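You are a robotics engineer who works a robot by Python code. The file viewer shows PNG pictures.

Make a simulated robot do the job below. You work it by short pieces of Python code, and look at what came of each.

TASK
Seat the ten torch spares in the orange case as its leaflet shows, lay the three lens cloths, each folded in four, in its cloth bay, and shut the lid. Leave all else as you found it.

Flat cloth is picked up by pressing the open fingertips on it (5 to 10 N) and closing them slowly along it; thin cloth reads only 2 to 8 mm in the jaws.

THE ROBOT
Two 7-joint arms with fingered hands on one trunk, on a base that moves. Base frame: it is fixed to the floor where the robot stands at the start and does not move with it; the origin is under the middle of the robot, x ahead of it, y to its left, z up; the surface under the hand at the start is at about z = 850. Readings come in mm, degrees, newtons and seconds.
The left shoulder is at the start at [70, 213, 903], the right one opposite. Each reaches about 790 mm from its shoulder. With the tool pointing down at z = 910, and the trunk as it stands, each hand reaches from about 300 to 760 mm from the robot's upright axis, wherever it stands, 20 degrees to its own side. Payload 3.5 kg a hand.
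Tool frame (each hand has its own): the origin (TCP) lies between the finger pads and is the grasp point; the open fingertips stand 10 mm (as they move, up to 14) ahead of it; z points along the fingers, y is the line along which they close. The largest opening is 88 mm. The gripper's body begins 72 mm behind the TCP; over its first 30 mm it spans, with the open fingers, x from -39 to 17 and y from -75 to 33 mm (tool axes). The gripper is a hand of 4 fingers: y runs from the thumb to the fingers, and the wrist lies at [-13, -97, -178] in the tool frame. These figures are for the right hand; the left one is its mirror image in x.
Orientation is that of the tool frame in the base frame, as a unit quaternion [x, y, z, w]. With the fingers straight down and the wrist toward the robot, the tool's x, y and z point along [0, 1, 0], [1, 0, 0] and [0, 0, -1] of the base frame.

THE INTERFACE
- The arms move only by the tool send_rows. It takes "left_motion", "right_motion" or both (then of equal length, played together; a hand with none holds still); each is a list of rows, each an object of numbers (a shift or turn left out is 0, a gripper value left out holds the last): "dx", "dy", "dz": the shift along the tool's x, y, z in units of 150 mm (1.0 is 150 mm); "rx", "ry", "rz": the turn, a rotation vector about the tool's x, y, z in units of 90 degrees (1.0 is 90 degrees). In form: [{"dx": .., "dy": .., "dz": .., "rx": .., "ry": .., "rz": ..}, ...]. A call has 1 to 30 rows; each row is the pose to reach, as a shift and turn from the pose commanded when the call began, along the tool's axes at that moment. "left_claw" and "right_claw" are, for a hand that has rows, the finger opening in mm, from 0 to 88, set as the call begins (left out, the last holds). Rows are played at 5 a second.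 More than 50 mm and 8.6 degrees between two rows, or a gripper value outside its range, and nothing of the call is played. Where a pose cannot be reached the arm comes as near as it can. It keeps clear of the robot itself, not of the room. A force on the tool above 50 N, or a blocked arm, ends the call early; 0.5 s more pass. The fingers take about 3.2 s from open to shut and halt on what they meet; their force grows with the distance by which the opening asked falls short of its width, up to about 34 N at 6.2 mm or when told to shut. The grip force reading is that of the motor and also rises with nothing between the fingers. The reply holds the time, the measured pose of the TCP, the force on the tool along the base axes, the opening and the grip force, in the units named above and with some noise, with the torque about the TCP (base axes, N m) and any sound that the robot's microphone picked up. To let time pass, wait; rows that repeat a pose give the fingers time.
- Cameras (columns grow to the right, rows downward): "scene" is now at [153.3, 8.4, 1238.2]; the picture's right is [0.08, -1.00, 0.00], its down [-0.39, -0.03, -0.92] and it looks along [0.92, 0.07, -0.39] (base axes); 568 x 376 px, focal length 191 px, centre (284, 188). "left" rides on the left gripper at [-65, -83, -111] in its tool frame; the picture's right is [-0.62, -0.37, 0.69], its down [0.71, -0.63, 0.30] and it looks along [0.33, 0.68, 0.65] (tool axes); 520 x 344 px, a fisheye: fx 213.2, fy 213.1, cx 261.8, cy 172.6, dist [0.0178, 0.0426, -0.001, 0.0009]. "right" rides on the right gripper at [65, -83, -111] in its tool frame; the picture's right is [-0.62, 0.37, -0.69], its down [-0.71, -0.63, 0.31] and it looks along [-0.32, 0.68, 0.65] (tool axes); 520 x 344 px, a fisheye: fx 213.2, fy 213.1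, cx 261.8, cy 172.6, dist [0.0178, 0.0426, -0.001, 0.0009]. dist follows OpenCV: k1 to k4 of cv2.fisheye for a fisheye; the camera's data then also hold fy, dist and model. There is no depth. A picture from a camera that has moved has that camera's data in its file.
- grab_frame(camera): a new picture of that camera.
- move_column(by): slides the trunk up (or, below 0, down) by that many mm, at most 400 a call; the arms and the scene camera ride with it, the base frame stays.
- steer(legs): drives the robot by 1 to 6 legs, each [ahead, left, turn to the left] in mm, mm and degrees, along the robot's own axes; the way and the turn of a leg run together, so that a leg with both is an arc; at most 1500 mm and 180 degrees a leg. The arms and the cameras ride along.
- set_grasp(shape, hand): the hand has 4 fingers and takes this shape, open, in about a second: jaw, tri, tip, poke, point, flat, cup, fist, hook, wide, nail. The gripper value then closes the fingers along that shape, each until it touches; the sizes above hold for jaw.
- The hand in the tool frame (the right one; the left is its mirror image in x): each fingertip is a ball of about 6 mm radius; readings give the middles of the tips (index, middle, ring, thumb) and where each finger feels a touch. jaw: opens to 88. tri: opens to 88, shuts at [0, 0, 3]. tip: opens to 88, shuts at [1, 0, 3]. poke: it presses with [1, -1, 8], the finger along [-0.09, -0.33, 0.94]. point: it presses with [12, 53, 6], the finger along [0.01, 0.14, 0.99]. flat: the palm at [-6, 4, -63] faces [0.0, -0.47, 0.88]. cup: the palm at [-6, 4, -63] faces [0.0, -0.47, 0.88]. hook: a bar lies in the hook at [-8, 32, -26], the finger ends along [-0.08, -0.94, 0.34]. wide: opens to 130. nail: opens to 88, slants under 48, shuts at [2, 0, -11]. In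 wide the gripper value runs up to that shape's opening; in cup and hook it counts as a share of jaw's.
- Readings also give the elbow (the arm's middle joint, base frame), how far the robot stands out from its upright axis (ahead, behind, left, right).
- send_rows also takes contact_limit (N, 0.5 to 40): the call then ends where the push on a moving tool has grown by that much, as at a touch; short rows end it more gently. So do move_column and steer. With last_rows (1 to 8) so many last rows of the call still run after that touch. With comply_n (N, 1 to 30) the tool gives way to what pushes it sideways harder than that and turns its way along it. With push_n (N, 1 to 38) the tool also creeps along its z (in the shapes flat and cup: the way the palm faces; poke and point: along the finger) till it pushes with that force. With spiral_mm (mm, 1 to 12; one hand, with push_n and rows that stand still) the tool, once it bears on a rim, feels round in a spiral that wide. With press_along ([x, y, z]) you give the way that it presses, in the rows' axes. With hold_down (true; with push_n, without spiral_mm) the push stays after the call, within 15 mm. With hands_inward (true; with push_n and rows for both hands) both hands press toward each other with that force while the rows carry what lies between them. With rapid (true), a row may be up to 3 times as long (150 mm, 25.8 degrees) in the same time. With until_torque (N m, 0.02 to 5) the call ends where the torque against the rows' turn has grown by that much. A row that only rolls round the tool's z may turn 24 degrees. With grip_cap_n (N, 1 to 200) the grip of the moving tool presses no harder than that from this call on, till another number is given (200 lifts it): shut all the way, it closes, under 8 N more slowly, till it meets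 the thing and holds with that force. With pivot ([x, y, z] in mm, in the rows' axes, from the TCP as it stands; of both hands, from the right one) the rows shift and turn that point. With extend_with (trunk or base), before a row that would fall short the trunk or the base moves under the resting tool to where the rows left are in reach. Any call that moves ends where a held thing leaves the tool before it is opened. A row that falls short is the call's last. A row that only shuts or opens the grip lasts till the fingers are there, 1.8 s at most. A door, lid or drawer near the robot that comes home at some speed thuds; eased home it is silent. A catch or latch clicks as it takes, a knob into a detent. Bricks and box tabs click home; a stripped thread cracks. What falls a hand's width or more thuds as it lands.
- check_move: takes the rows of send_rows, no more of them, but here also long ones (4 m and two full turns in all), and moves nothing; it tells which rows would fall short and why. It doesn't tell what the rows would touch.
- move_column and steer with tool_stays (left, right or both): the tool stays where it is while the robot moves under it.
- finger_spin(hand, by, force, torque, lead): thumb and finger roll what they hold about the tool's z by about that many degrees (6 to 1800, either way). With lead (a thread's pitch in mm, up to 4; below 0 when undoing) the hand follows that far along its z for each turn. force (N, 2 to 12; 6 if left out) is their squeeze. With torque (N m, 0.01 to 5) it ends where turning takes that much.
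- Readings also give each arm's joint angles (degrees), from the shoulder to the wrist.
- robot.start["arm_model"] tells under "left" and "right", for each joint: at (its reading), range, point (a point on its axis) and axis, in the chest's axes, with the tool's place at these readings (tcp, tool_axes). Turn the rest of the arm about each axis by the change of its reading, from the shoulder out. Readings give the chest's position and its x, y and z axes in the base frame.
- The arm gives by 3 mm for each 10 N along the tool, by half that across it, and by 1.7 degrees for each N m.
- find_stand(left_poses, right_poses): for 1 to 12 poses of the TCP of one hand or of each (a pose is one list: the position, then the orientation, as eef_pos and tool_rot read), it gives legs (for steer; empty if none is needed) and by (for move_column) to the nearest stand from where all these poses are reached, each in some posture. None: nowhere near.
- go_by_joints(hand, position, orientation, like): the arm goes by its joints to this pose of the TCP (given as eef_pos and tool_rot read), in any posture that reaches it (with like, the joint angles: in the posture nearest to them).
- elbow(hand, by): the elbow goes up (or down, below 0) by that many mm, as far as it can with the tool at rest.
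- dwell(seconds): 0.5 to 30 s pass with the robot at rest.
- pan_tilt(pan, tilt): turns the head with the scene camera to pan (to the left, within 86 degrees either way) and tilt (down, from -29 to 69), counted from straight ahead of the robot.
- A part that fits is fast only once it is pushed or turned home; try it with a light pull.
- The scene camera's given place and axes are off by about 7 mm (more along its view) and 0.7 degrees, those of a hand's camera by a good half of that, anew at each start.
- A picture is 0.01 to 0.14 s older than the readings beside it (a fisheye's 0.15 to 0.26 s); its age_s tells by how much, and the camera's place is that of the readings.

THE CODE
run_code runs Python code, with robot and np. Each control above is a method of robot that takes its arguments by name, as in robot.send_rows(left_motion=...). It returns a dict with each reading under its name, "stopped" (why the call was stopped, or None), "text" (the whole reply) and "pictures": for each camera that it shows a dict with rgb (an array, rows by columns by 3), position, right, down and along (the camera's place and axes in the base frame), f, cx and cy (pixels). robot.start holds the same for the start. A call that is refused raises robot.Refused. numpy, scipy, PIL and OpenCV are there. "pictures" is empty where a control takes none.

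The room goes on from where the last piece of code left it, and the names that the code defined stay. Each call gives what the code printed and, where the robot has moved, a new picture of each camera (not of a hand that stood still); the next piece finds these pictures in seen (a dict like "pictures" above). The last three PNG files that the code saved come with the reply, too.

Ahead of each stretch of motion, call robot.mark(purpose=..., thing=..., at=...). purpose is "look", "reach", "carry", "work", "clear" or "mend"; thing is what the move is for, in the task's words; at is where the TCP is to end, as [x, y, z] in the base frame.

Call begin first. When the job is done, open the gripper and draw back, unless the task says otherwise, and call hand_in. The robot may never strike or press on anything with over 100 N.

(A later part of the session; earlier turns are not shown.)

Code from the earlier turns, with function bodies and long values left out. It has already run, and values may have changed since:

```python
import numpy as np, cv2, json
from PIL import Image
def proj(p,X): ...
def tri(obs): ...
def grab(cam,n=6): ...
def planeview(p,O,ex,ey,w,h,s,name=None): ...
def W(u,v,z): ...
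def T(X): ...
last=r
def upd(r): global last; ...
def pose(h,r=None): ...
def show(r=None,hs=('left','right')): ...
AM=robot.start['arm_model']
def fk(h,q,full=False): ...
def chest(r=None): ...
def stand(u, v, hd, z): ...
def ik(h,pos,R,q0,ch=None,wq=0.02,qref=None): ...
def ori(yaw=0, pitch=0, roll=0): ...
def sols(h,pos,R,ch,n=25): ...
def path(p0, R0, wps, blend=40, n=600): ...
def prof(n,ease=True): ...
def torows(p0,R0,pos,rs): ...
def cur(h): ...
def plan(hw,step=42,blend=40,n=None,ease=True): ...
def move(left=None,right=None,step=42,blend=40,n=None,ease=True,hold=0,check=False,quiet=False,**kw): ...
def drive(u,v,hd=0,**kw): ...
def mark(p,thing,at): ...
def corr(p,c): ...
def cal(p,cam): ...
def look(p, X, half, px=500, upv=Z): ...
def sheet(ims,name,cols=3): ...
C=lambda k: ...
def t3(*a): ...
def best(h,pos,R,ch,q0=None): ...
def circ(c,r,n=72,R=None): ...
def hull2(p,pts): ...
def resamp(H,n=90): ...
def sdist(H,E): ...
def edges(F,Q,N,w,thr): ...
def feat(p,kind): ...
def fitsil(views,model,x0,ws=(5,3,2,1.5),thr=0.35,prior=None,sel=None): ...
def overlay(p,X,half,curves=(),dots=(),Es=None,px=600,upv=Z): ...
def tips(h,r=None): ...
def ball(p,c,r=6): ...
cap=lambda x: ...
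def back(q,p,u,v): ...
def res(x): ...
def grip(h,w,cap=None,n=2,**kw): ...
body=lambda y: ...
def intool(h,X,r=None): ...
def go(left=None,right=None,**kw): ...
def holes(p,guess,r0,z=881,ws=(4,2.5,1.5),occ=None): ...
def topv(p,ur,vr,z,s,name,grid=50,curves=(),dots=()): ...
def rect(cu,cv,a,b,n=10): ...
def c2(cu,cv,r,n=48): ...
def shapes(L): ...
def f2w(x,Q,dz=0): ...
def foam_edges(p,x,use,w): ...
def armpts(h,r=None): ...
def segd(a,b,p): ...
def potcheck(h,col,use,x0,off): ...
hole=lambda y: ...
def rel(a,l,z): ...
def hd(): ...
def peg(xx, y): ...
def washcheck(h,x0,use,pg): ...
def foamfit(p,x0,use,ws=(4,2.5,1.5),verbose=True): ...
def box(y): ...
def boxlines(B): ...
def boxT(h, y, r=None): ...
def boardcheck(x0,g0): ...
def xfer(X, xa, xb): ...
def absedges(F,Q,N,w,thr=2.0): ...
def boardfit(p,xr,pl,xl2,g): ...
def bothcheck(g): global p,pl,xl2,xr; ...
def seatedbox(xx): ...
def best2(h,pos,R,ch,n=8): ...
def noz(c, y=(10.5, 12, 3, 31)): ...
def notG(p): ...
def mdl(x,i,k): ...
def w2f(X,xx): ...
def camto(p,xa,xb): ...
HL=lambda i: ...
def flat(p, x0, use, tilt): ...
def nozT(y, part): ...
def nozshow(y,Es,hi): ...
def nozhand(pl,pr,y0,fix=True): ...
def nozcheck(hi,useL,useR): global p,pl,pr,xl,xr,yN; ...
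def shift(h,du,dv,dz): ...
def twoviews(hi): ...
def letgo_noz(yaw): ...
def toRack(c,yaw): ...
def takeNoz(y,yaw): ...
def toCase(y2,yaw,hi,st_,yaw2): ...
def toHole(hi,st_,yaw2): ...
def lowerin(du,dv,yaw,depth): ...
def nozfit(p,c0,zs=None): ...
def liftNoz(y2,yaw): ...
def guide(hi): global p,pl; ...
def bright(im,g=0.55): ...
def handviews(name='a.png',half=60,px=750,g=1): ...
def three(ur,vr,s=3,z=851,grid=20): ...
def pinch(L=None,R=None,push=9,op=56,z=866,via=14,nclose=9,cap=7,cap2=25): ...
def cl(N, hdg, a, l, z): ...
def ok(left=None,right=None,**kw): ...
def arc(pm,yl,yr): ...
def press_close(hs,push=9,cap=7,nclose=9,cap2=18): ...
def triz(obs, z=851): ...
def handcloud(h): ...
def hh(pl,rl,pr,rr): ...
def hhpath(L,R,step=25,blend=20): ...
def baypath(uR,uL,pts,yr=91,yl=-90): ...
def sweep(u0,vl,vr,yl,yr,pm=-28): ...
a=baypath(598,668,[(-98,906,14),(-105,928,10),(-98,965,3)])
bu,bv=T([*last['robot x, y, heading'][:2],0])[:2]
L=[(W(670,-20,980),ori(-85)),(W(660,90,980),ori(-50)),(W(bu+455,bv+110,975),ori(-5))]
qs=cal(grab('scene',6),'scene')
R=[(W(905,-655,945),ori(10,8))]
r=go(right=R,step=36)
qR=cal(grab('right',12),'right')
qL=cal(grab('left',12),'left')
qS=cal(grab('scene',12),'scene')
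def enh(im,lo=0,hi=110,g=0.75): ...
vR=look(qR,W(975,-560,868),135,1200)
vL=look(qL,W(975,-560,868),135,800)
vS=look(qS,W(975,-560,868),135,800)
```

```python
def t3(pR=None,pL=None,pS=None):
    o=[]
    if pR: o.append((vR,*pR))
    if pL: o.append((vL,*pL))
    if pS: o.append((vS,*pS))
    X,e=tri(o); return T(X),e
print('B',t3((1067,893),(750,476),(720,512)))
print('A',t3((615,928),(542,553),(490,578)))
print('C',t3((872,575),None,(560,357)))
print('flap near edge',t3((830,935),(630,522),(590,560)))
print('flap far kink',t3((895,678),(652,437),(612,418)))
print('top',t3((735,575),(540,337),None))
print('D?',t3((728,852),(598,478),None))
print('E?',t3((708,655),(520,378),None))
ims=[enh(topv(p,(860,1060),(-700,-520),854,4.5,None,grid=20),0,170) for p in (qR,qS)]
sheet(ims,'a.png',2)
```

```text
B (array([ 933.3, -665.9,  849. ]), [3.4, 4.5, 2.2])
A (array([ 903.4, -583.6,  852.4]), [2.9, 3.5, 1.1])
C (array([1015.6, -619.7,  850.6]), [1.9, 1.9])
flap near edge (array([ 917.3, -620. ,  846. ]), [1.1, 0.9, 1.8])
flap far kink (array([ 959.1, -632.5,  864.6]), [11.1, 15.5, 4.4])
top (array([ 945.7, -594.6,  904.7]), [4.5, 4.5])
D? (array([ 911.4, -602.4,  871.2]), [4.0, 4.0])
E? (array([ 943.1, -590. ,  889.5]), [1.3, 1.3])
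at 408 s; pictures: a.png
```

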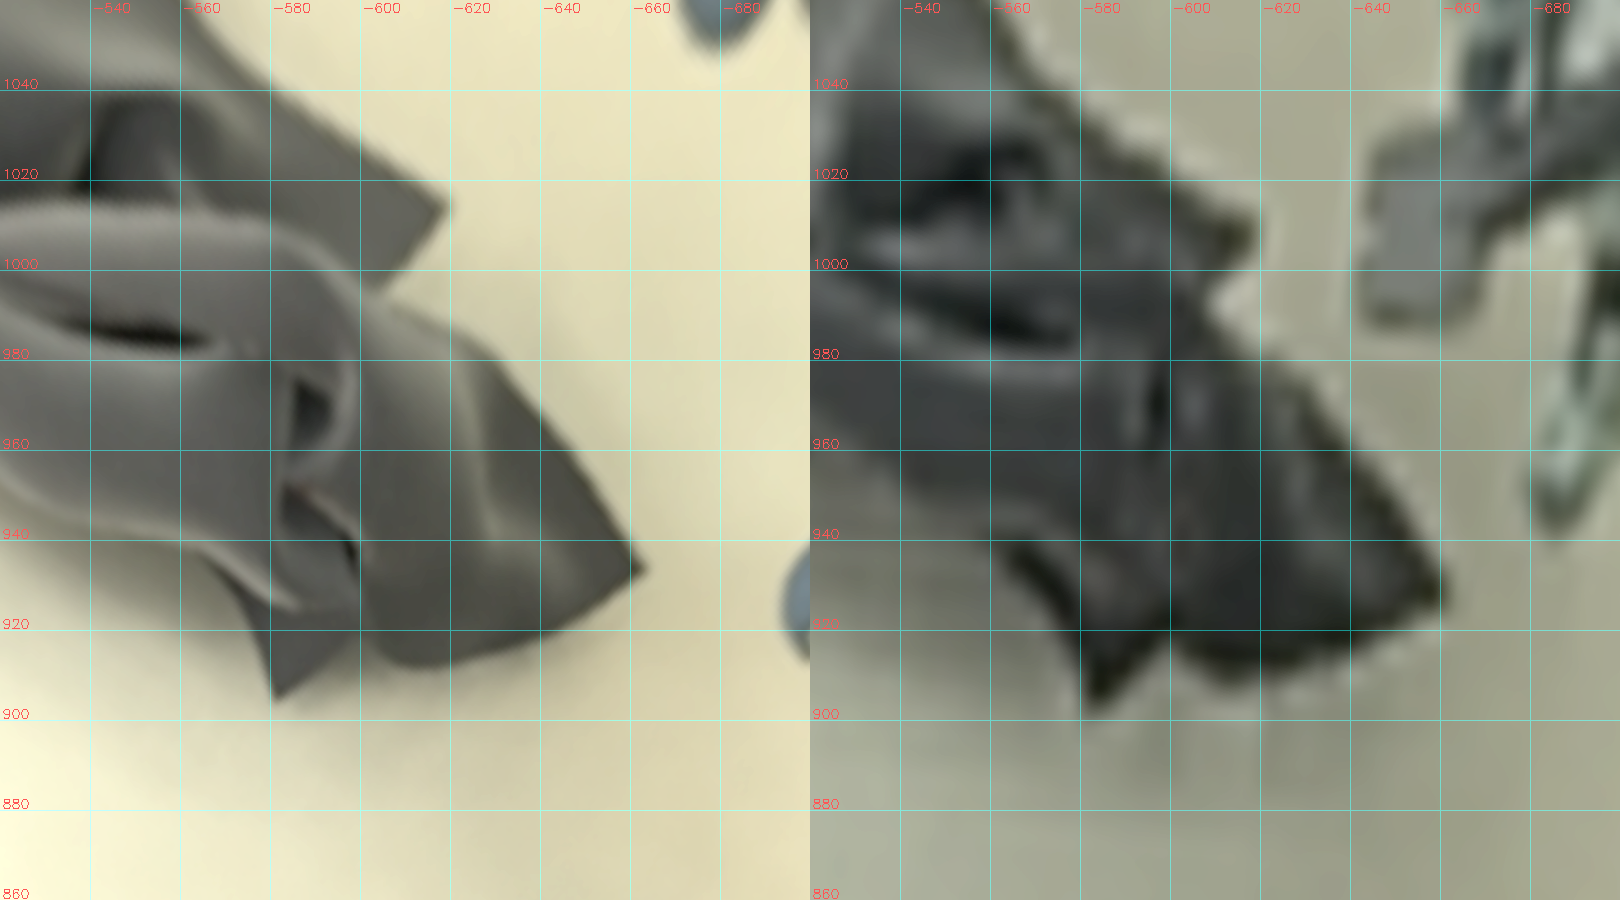

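```python
mark('reach','lens cloth (grey): a corner',W(947,-627,872))
r=drive(280,-517,0,tool_stays='right'); show(r,('left','right'))
R=[(W(940,-632,905),ori(-2,1)),(W(946,-628,880),ori(-5,0))]
print(ok(None,R+[(W(947,-627,858),ori(-5,0))]))
r=go(right=R,step=18,blend=12,right_claw=40)
qR=cal(grab('right',8),'right')
tp=tips('right'); print([T(t) for t in tp])
dots=[W(*T(t)[:2],853) for t in tp]
Image.fromarray(enh(overlay(qR,W(947,-627,855),70,dots=dots,px=900),0,170)).save('a.png')
```

```text
stand [ 275.7 -517.6] 0.1 stopped None
t 409.9 stopped: None base [420.0, -409.3, 17.8] chest z 1180.6
left uvz [ 733.9 -413.1  974.6] q [0.627, 0.779, -0.001, 0.002] F [0.4, -0.4, 0.1] M [0.05, 0.05, 0.02] w 55.2 g 0.0 J [127.4, 25.5, 54.7, 129.4, 57.7, 21.8, 2.8] elb [ 579.7 -199.7 1334.7]
right uvz [ 905.9 -655.7  944. ] q [0.515, 0.854, 0.06, 0.035] F [0.6, 0.3, -0.1] M [-0.04, 0.05, 0.01] w 54.5 g 0.1 J [127.8, -3.8, 3.0, 94.3, -3.9, 11.6, -4.6] elb [ 599.2 -710.8 1337.9]
['every row is in reach']
t 412.1 stopped: None base [419.8, -409.3, 17.8] chest z 1180.6
right uvz [ 945.2 -627.5  880.1] q [0.624, 0.781, 0.0, -0.001] F [0.4, 0.2, 0.1] M [-0.03, 0.05, 0.0] w 39.8 g 0.0 J [110.9, -10.9, 6.6, 68.2, 12.3, -6.1, 11.4] elb [ 629.4 -672.2 1257.1]
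  > right joints allow a turn about the tool's z of: [40.0, -70.0]
[array([ 972.1, -626.1,  876.7]), array([ 970.1, -638.6,  876.6]), array([ 970. , -652.2,  879.5]), array([ 919.1, -625.1,  878.3])]
at 412 s; pictures: scene, right, left, a.png
```

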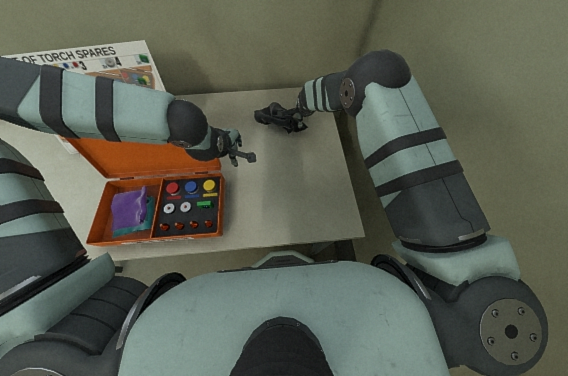

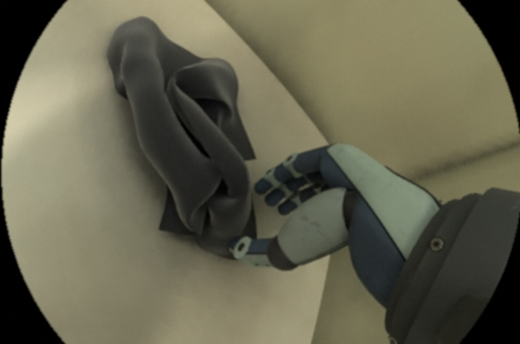

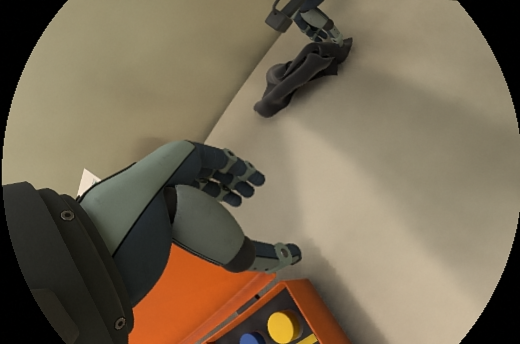

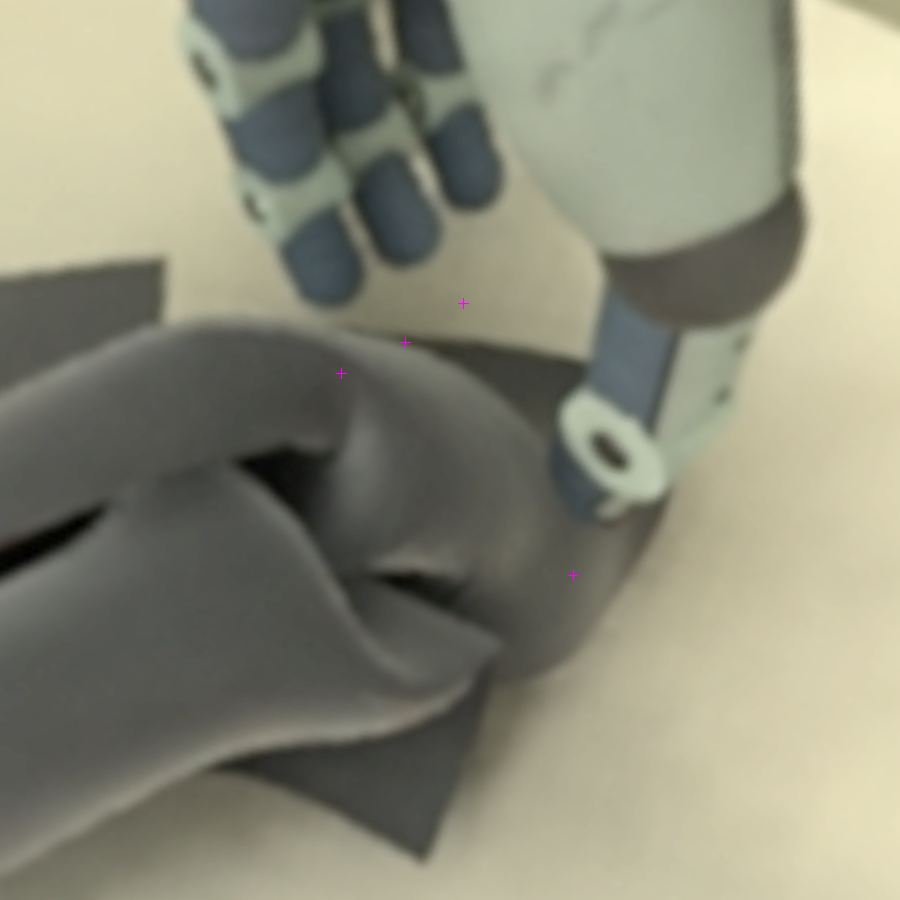

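```python
mark('work','lens cloth (grey): pinch a corner',W(945,-628,863))
r=go(right=[(W(945,-628,868),ori(-5,0))],step=7,quiet=True)
press_close(['right'],nclose=7)
r=go(right=[(W(940,-630,910),ori(-5,0))],step=8)
qR=cal(grab('right',6),'right'); qL=cal(grab('left',6),'left')
sheet([enh(look(qR,W(950,-600,880),110,800)['rgb'],0,170),enh(look(qL,W(950,-600,880),110,800)['rgb'],0,170)],'a.png',2)
```

```text
t 414.2 stopped: None base [419.7, -409.3, 17.8] chest z 1180.7
right uvz [ 946.7 -628.   864. ] q [0.624, 0.782, 0.004, 0.002] F [-0.8, 0.2, 9.9] M [-0.04, 0.0, -0.01] w 39.8 g 0.1 J [107.8, -11.0, 6.1, 65.9, 12.3, -4.9, 11.3] elb [ 633.5 -672.5 1242. ]
  > right joints allow a turn about the tool's z of: [40.0, -70.0]
[[[3.7, 26.7, 3.4], [-9.2, 24.4, 2.6], [-22.5, 26.9, 0.5], [-0.1, -27.1, 1.3]]]
t 418.0 stopped: None base [419.7, -409.3, 17.8] chest z 1180.7
right uvz [ 947.  -628.5  864.2] q [0.625, 0.781, 0.004, 0.001] F [0.1, -0.2, 9.3] M [0.02, 0.04, 0.0] w 0.0 g 7.2 J [107.9, -10.9, 6.1, 65.9, 12.2, -5.0, 11.3] elb [ 633.5 -672.5 1242. ]
  > right joints allow a turn about the tool's z of: [40.0, -70.0]
t 418.8 stopped: None base [419.7, -409.3, 17.8] chest z 1180.7
right uvz [ 946.5 -626.8  864.5] q [0.624, 0.781, 0.004, 0.0] F [-0.2, 1.8, 8.3] M [0.01, 0.05, -0.01] w 0.0 g 17.6 J [108.0, -10.9, 6.2, 66.0, 12.2, -5.0, 11.3] elb [ 632.8 -672.1 1243. ]
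  > right joints allow a turn about the tool's z of: [40.0, -70.0]
[[[4.6, 3.5, 3.8], [-7.4, -0.3, 2.0], [-22.8, -1.6, 0.5], [-2.1, -5.1, 2.2]]]
t 420.8 stopped: None base [419.7, -409.3, 17.8] chest z 1180.5
right uvz [ 938.8 -631.3  904.9] q [0.624, 0.782, -0.002, 0.003] F [0.3, 0.3, -0.1] M [-0.03, 0.04, -0.01] w 0.0 g 18.3 J [115.9, -10.6, 7.2, 72.9, 12.4, -6.3, 11.4] elb [ 621.5 -674.  1281. ]
  > right joints allow a turn about the tool's z of: [40.0, -80.0]
at 421 s; pictures: scene, right, a.png
```

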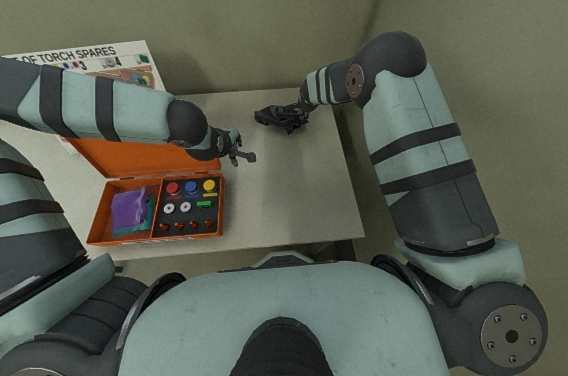

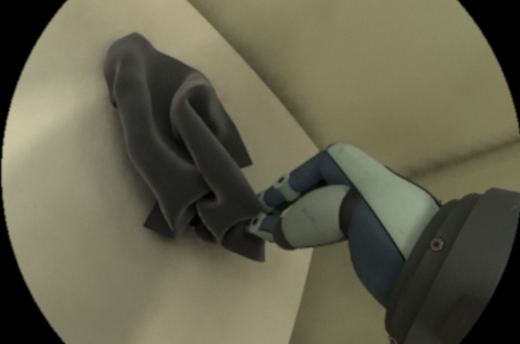

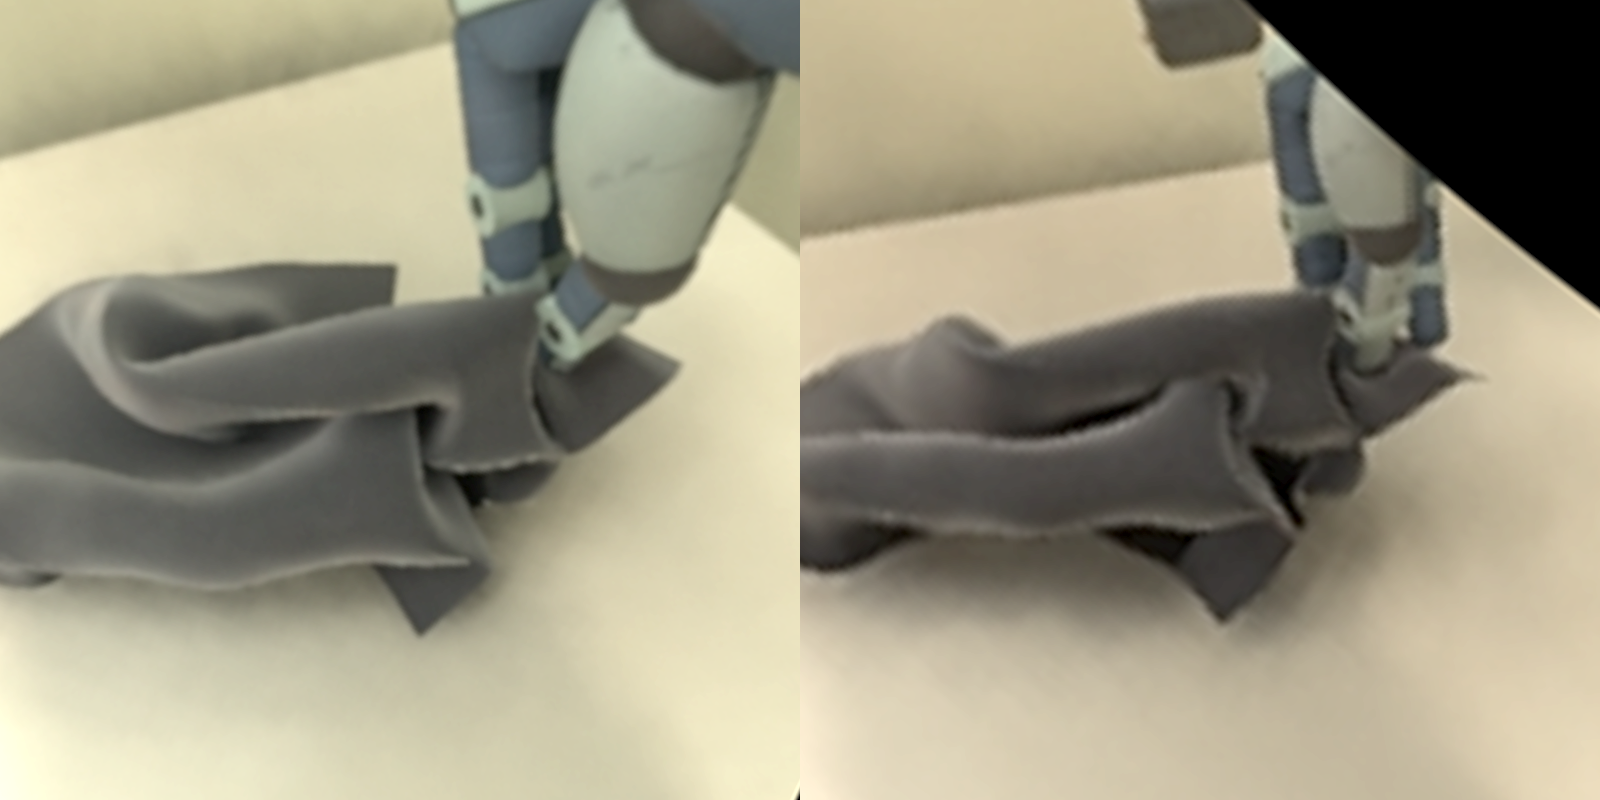

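```python
R=[(W(915,-610,1050),ori(0,15)),(W(830,-590,1215),ori(10,40))]
print(ok(None,R,step=26,blend=60))
mark('work','lens cloth (grey): shake out',R[-1][0])
r=go(right=R,step=26,blend=60)
qR=cal(grab('right',3),'right'); qL=cal(grab('left',3),'left'); qS=cal(grab('scene',3),'scene')
X=W(830,-590,1050)
sheet([enh(look(p,X,220,700)['rgb'],0,170) for p in (qL,qS,qR)],'a.png',3)
```

```text
['every row is in reach']
t 424.3 stopped: None base [419.8, -409.3, 17.8] chest z 1180.7
right uvz [ 831.9 -591.  1215.9] q [0.489, 0.803, 0.292, 0.175] F [0.6, 0.3, -0.4] M [-0.03, -0.02, 0.01] w 0.0 g 17.6 J [169.9, 0.7, 24.1, 123.2, 16.8, 28.9, 6.9] elb [ 427.3 -723.  1467. ]
  > right joints allow a turn about the tool's z of: [90.0, -190.0]
at 427 s; pictures: scene, right
```

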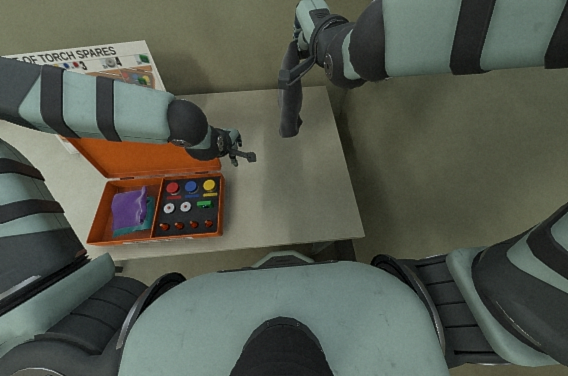

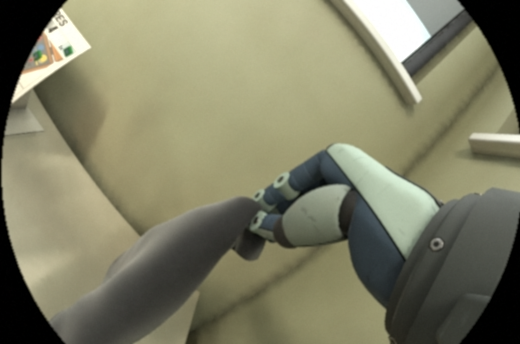

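```python
qR=cal(grab('right',4),'right'); qL=cal(grab('left',4),'left'); qS=cal(grab('scene',6),'scene')
X=W(830,-590,1060)
vL,vS,vR=[look(p,X,190,900) for p in (qL,qS,qR)]
sheet([enh(vS['rgb'],0,130),enh(vR['rgb'],0,170)],'d.png',2)
Image.fromarray(qL['rgb']).resize((1040,688)).save('e.png')
```

```text
at 427 s; pictures: d.png, e.png
```

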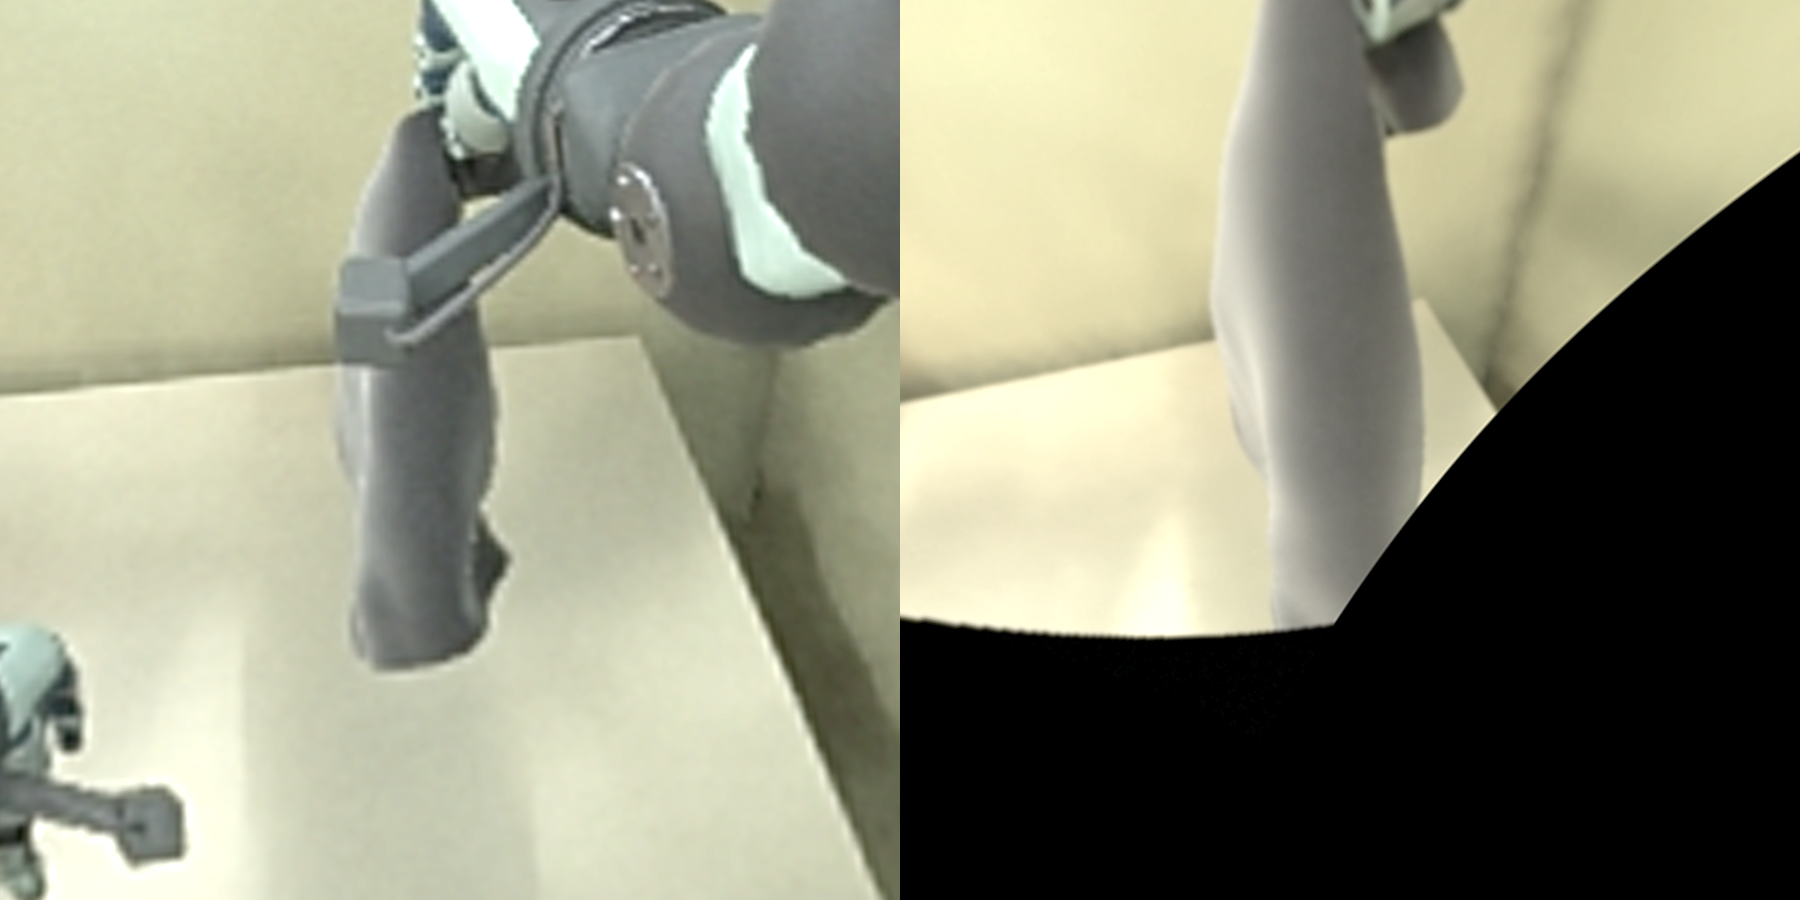

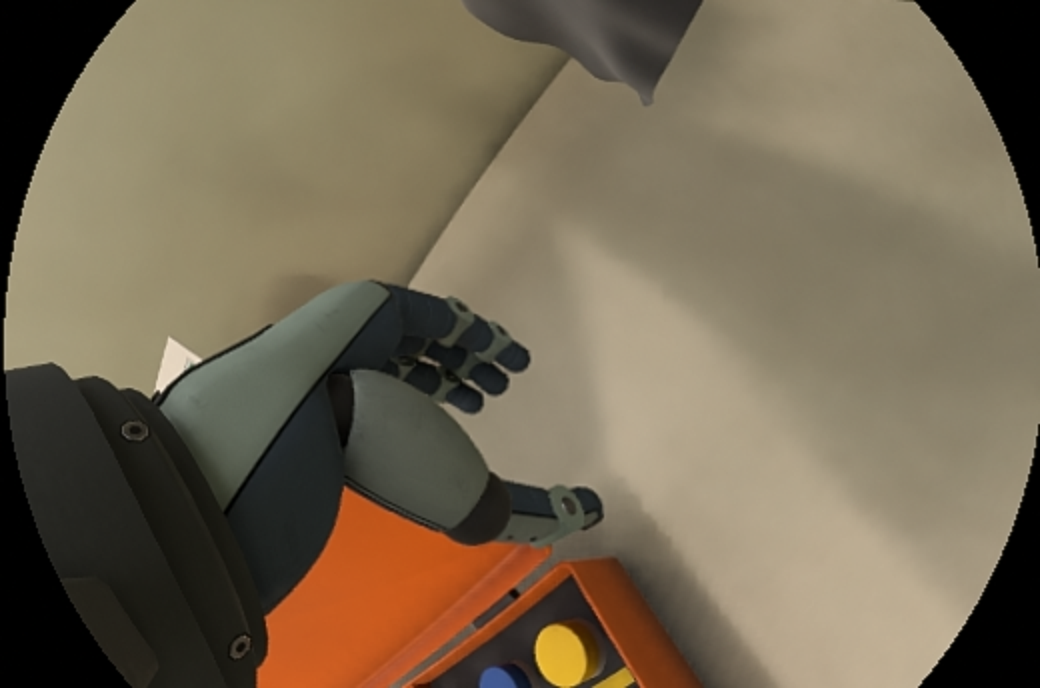

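```python
mark('carry','lens cloth (grey)',W(725,-640,1216))
r=drive(170,-565,0); show(r,('left','right'))
for roll in (-70,):
    L=[(W(690,-500,1010),ori(0,0,roll))]
    print(ok(L,None,step=30))
```

```text
stand [ 174.6 -567. ] -0.1 stopped None
t 428.4 stopped: None base [338.7, -487.1, 17.6] chest z 1180.5
left uvz [ 628.9 -460.6  974.7] q [0.627, 0.779, -0.001, 0.002] F [0.5, 0.5, 0.2] M [-0.07, 0.07, -0.04] w 55.2 g 0.1 J [127.1, 25.5, 54.6, 128.9, 57.5, 21.7, 2.3] elb [ 475.4 -247.3 1334. ]
right uvz [ 727.4 -637.5 1215.3] q [0.49, 0.803, 0.291, 0.175] F [0.2, 0.1, -0.7] M [0.0, -0.06, 0.01] w 0.0 g 18.0 J [169.7, 0.6, 24.0, 123.1, 16.7, 28.9, 6.9] elb [ 323.  -770.6 1466.9]
['every row is in reach']
at 429 s; pictures: scene, right, left
```

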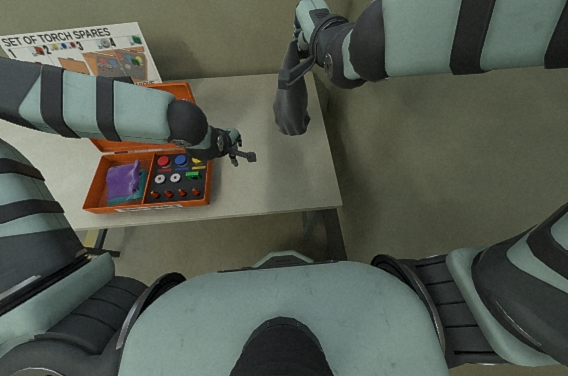

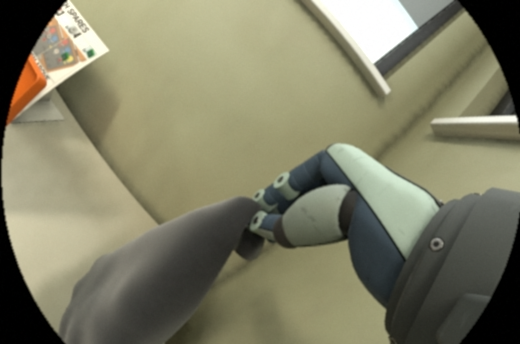

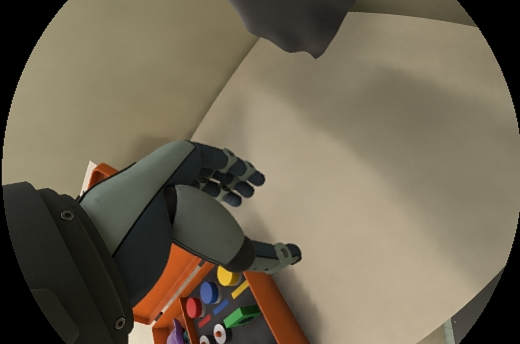

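```python
L=[(W(700,-505,1015),ori(0,0,-70))]
mark('reach','lens cloth (grey): second corner',L[-1][0])
r=go(left=L,step=36,left_claw=60)
def views(X,half=190,px=660,n=4):
    global vL,vS,vR,qL,qS,qR
    qR=cal(grab('right',n),'right'); qL=cal(grab('left',n),'left'); qS=cal(grab('scene',n),'scene')
    vL,vS,vR=[look(p,X,half,px) for p in (qL,qS,qR)]
    Image.fromarray(enh(vL['rgb'],0,140)).save('a.png'); sheet([enh(vS['rgb'],0,120),enh(vR['rgb'],0,150)],'b.png',2)
views(W(740,-635,1060),190,950)
```

```text
t 433.4 stopped: None base [338.8, -487.0, 17.6] chest z 1182.5
left uvz [ 699.8 -505.2 1014.8] q [0.486, 0.661, -0.337, 0.462] F [-1.5, 2.4, -1.6] M [-0.22, -0.21, -0.1] w 60.5 g 0.0 J [94.4, 55.8, 60.2, 112.5, -9.8, 4.9, -19.1] elb [ 431.9 -123.1 1183.1]
  > left joints allow a turn about the tool's z of: [100.0, -250.0]
at 433 s; pictures: scene, left, a.png, b.png
```

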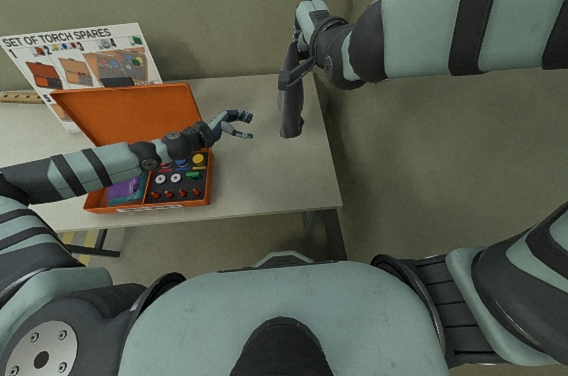

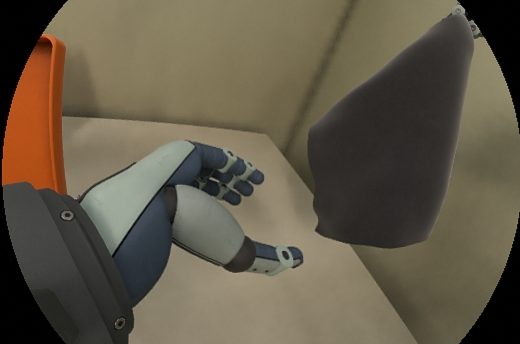

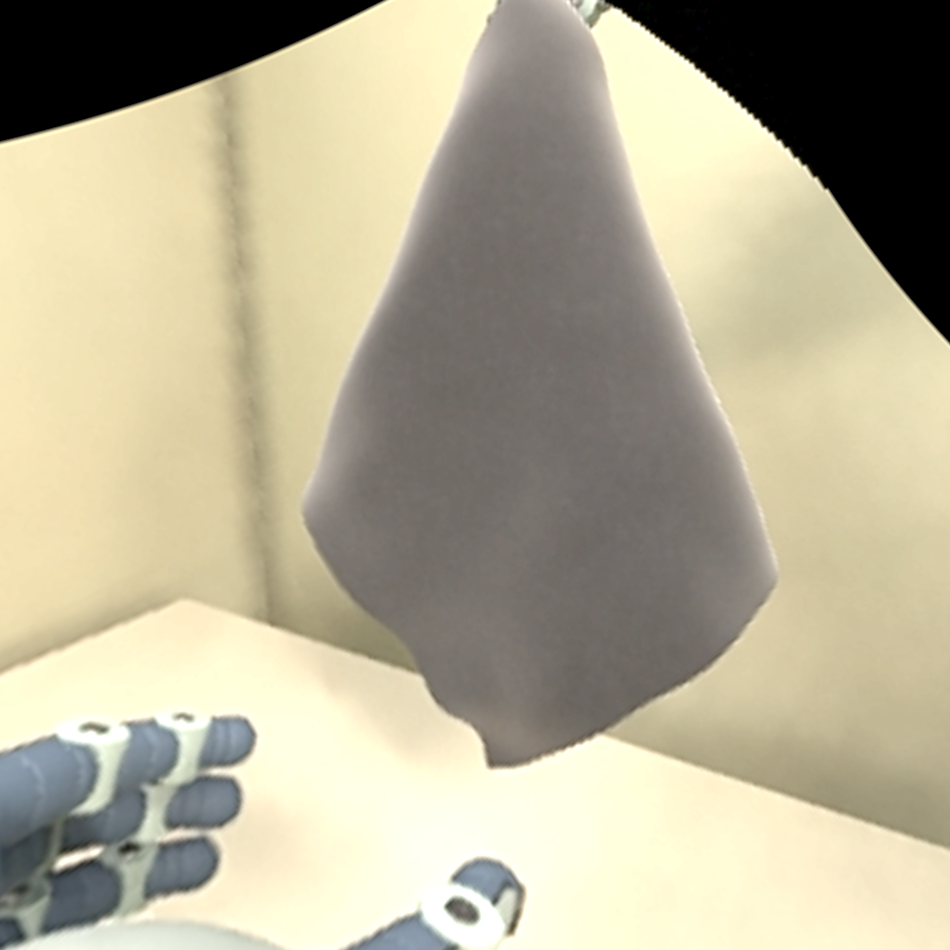

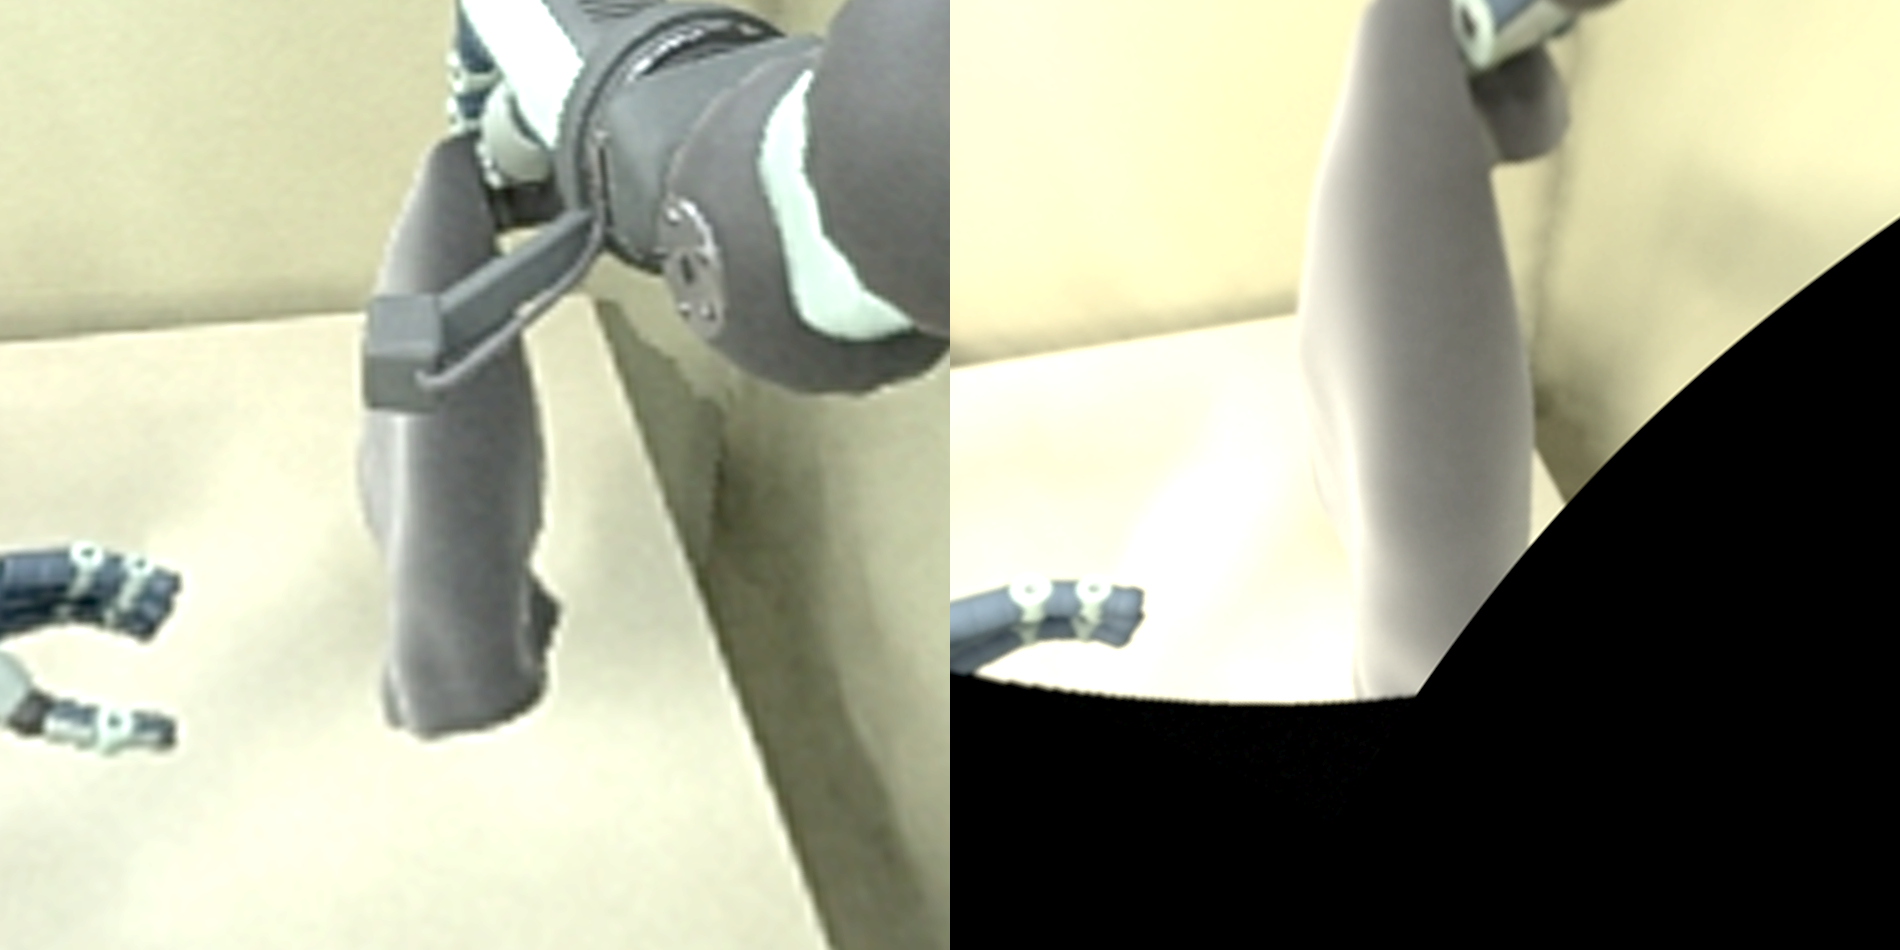

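```python
print('bottom',t3(None,(490,766),(395,727)))
print('near roll',t3(None,(777,577),(425,738)))
print('far roll',t3(None,(304,513),(362,500)))
for yaw in (-40,-60,-80,90,120,150,180):
  for p,pos in ((40,(727,-637,1215)),(20,(700,-660,1190)),(0,(680,-680,1180))):
    w=[(W(*pos),ori(10+(yaw-10)*k,40+(p-40)*k)) for k in (.5,1)]
    t=ok(None,w,step=30)
    print(yaw,p,t[0][:230])
print(AM['right']['range'])
```

```text
bottom (array([ 707. , -596.3,  959.2]), [5.8, 5.8])
near roll (array([ 623.5, -601.5, 1049.3]), [3.7, 3.7])
far roll (array([ 770.1, -585. , 1042.9]), [13.9, 13.9])
-40 40 right hand would fall short: row 9, 10, 11 (row 9: the arm would meet the robot's body; short by 0.0 mm and 5.0 degrees; the last pose is in reach with the trunk moved by -250.0 mm; with extend_with the robot looks for a place fro
-40 20 every row is in reach
-40 0 every row is in reach
-60 40 right hand would fall short: row 9, 10, 11, 12, 13, 14, 15 (row 9: the arm would meet the robot's body; short by 0.0 mm and 5.0 degrees; no clear posture reaches the last pose from here; it does with the base 0.0 mm ahead and 200.
-60 20 right hand would fall short: row 13, 14, 15, 16 (row 13: the arm would meet the robot's body; short by 0.0 mm and 5.0 degrees; no clear posture reaches the last pose from here; it does with the base 71.0 mm ahead and 71.0 to the l
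-60 0 every row is in reach
-80 40 right hand would fall short: row 9, 10, 11, 12, 13, 14, 15, 16, 17, 18, 19 (row 9: the arm would meet the robot's body; short by 0.0 mm and 5.0 degrees; no clear posture reaches the last pose from here; it does with the base 0.0 m
-80 20 right hand would fall short: row 13, 14, 15, 16, 17, 18, 19, 20 (row 13: the arm would meet the robot's body; short by 0.0 mm and 7.0 degrees; no clear posture reaches the last pose from here; it does with the base -71.0 mm ahead 
-80 0 right hand would fall short: row 18, 19, 20, 21 (row 18: the arm would meet the robot's body; short by 0.0 mm and 7.0 degrees; the last pose is in reach with the trunk moved by -100.0 mm; with extend_with the robot looks for a pla
90 40 every row is in reach
90 20 every row is in reach
90 0 every row is in reach
120 40 right hand would fall short: row 22, 23 (row 22: the arm would meet the robot's body; short by 0.0 mm and 4.0 degrees; no clear posture reaches the last pose from here; it does with the base 100.0 mm ahead and 0.0 to the left; it 
120 20 every row is in reach
120 0 every row is in reach
150 40 right hand would fall short: row 22, 23, 24, 25, 26, 27, 28, 29 (row 22: the arm would meet the robot's body; short by 0.0 mm and 5.0 degrees; no clear posture reaches the last pose from here; it does with the base 200.0 mm ahead 
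150 20 right hand would fall short: row 25, 26, 27, 28, 29 (row 25: the arm would meet the robot's body; short by 0.0 mm and 3.0 degrees; no clear posture reaches the last pose from here; it does with the base 100.0 mm ahead and 0.0 to t
150 0 every row is in reach
180 40 right hand would fall short: row 19, 20, 21, 22, 23, 24, 25, 26, 27, 28, 29, 30 (row 19: the arm would meet the robot's body; short by 0.0 mm and 5.0 degrees; no clear posture reaches the last pose from here; it does with the base
180 20 right hand would fall short: row 22, 23, 24, 25, 26, 27, 28, 29, 30 (row 22: joint 6 at its end (1 is at the shoulder); short by 1.0 mm and 8.0 degrees; no clear posture reaches the last pose from here; it does with the base 200.0
180 0 right hand would fall short: row 26, 27, 28, 29, 30 (row 26: joint 6 at its end (1 is at the shoulder); short by 2.0 mm and 6.0 degrees; the last pose is in reach with the trunk moved by 50.0 mm; with extend_with the robot looks f
[[-66.0, 170.0], [-23.0, 147.0], [-147.0, 147.0], [2.0, 144.0], [-84.0, 84.0], [-115.0, 115.0], [-172.0, 172.0]]
at 433 s; pictures: scene
```

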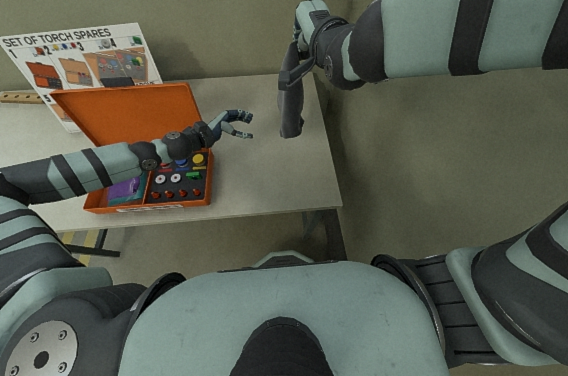

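```python
R=[(W(705,-665,1200),ori(-20,15)),(W(690,-680,1190),ori(-60,0))]
print(ok(None,R,step=24)); print(hhpath([pose('left')],R))
mark('work','lens cloth (grey): turn its corners to the left hand',R[-1][0])
r=go(right=R,step=24)
views(W(700,-660,1040),190,950)
```

```text
['every row is in reach']
[171.8, 171.1, 170.4, 170.0, 169.9, 170.1, 170.7, 171.5, 172.7, 173.9, 174.8, 176.3, 178.5, 181.3, 184.9, 188.9, 193.4, 198.0, 202.9, 205.7, 205.7]
t 438.7 stopped: None base [338.8, -487.0, 17.6] chest z 1180.3
right uvz [ 689.8 -680.5 1190. ] q [0.914, 0.405, 0.001, 0.0] F [0.5, 0.2, 0.0] M [-0.02, 0.07, -0.03] w 0.0 g 17.8 J [153.9, -15.2, 31.6, 78.8, 71.6, -48.9, 29.6] elb [ 389.4 -686.9 1422.1]
  > right joints allow a turn about the tool's z of: [0.0, -180.0]
at 439 s; pictures: scene, right, a.png, b.png
```

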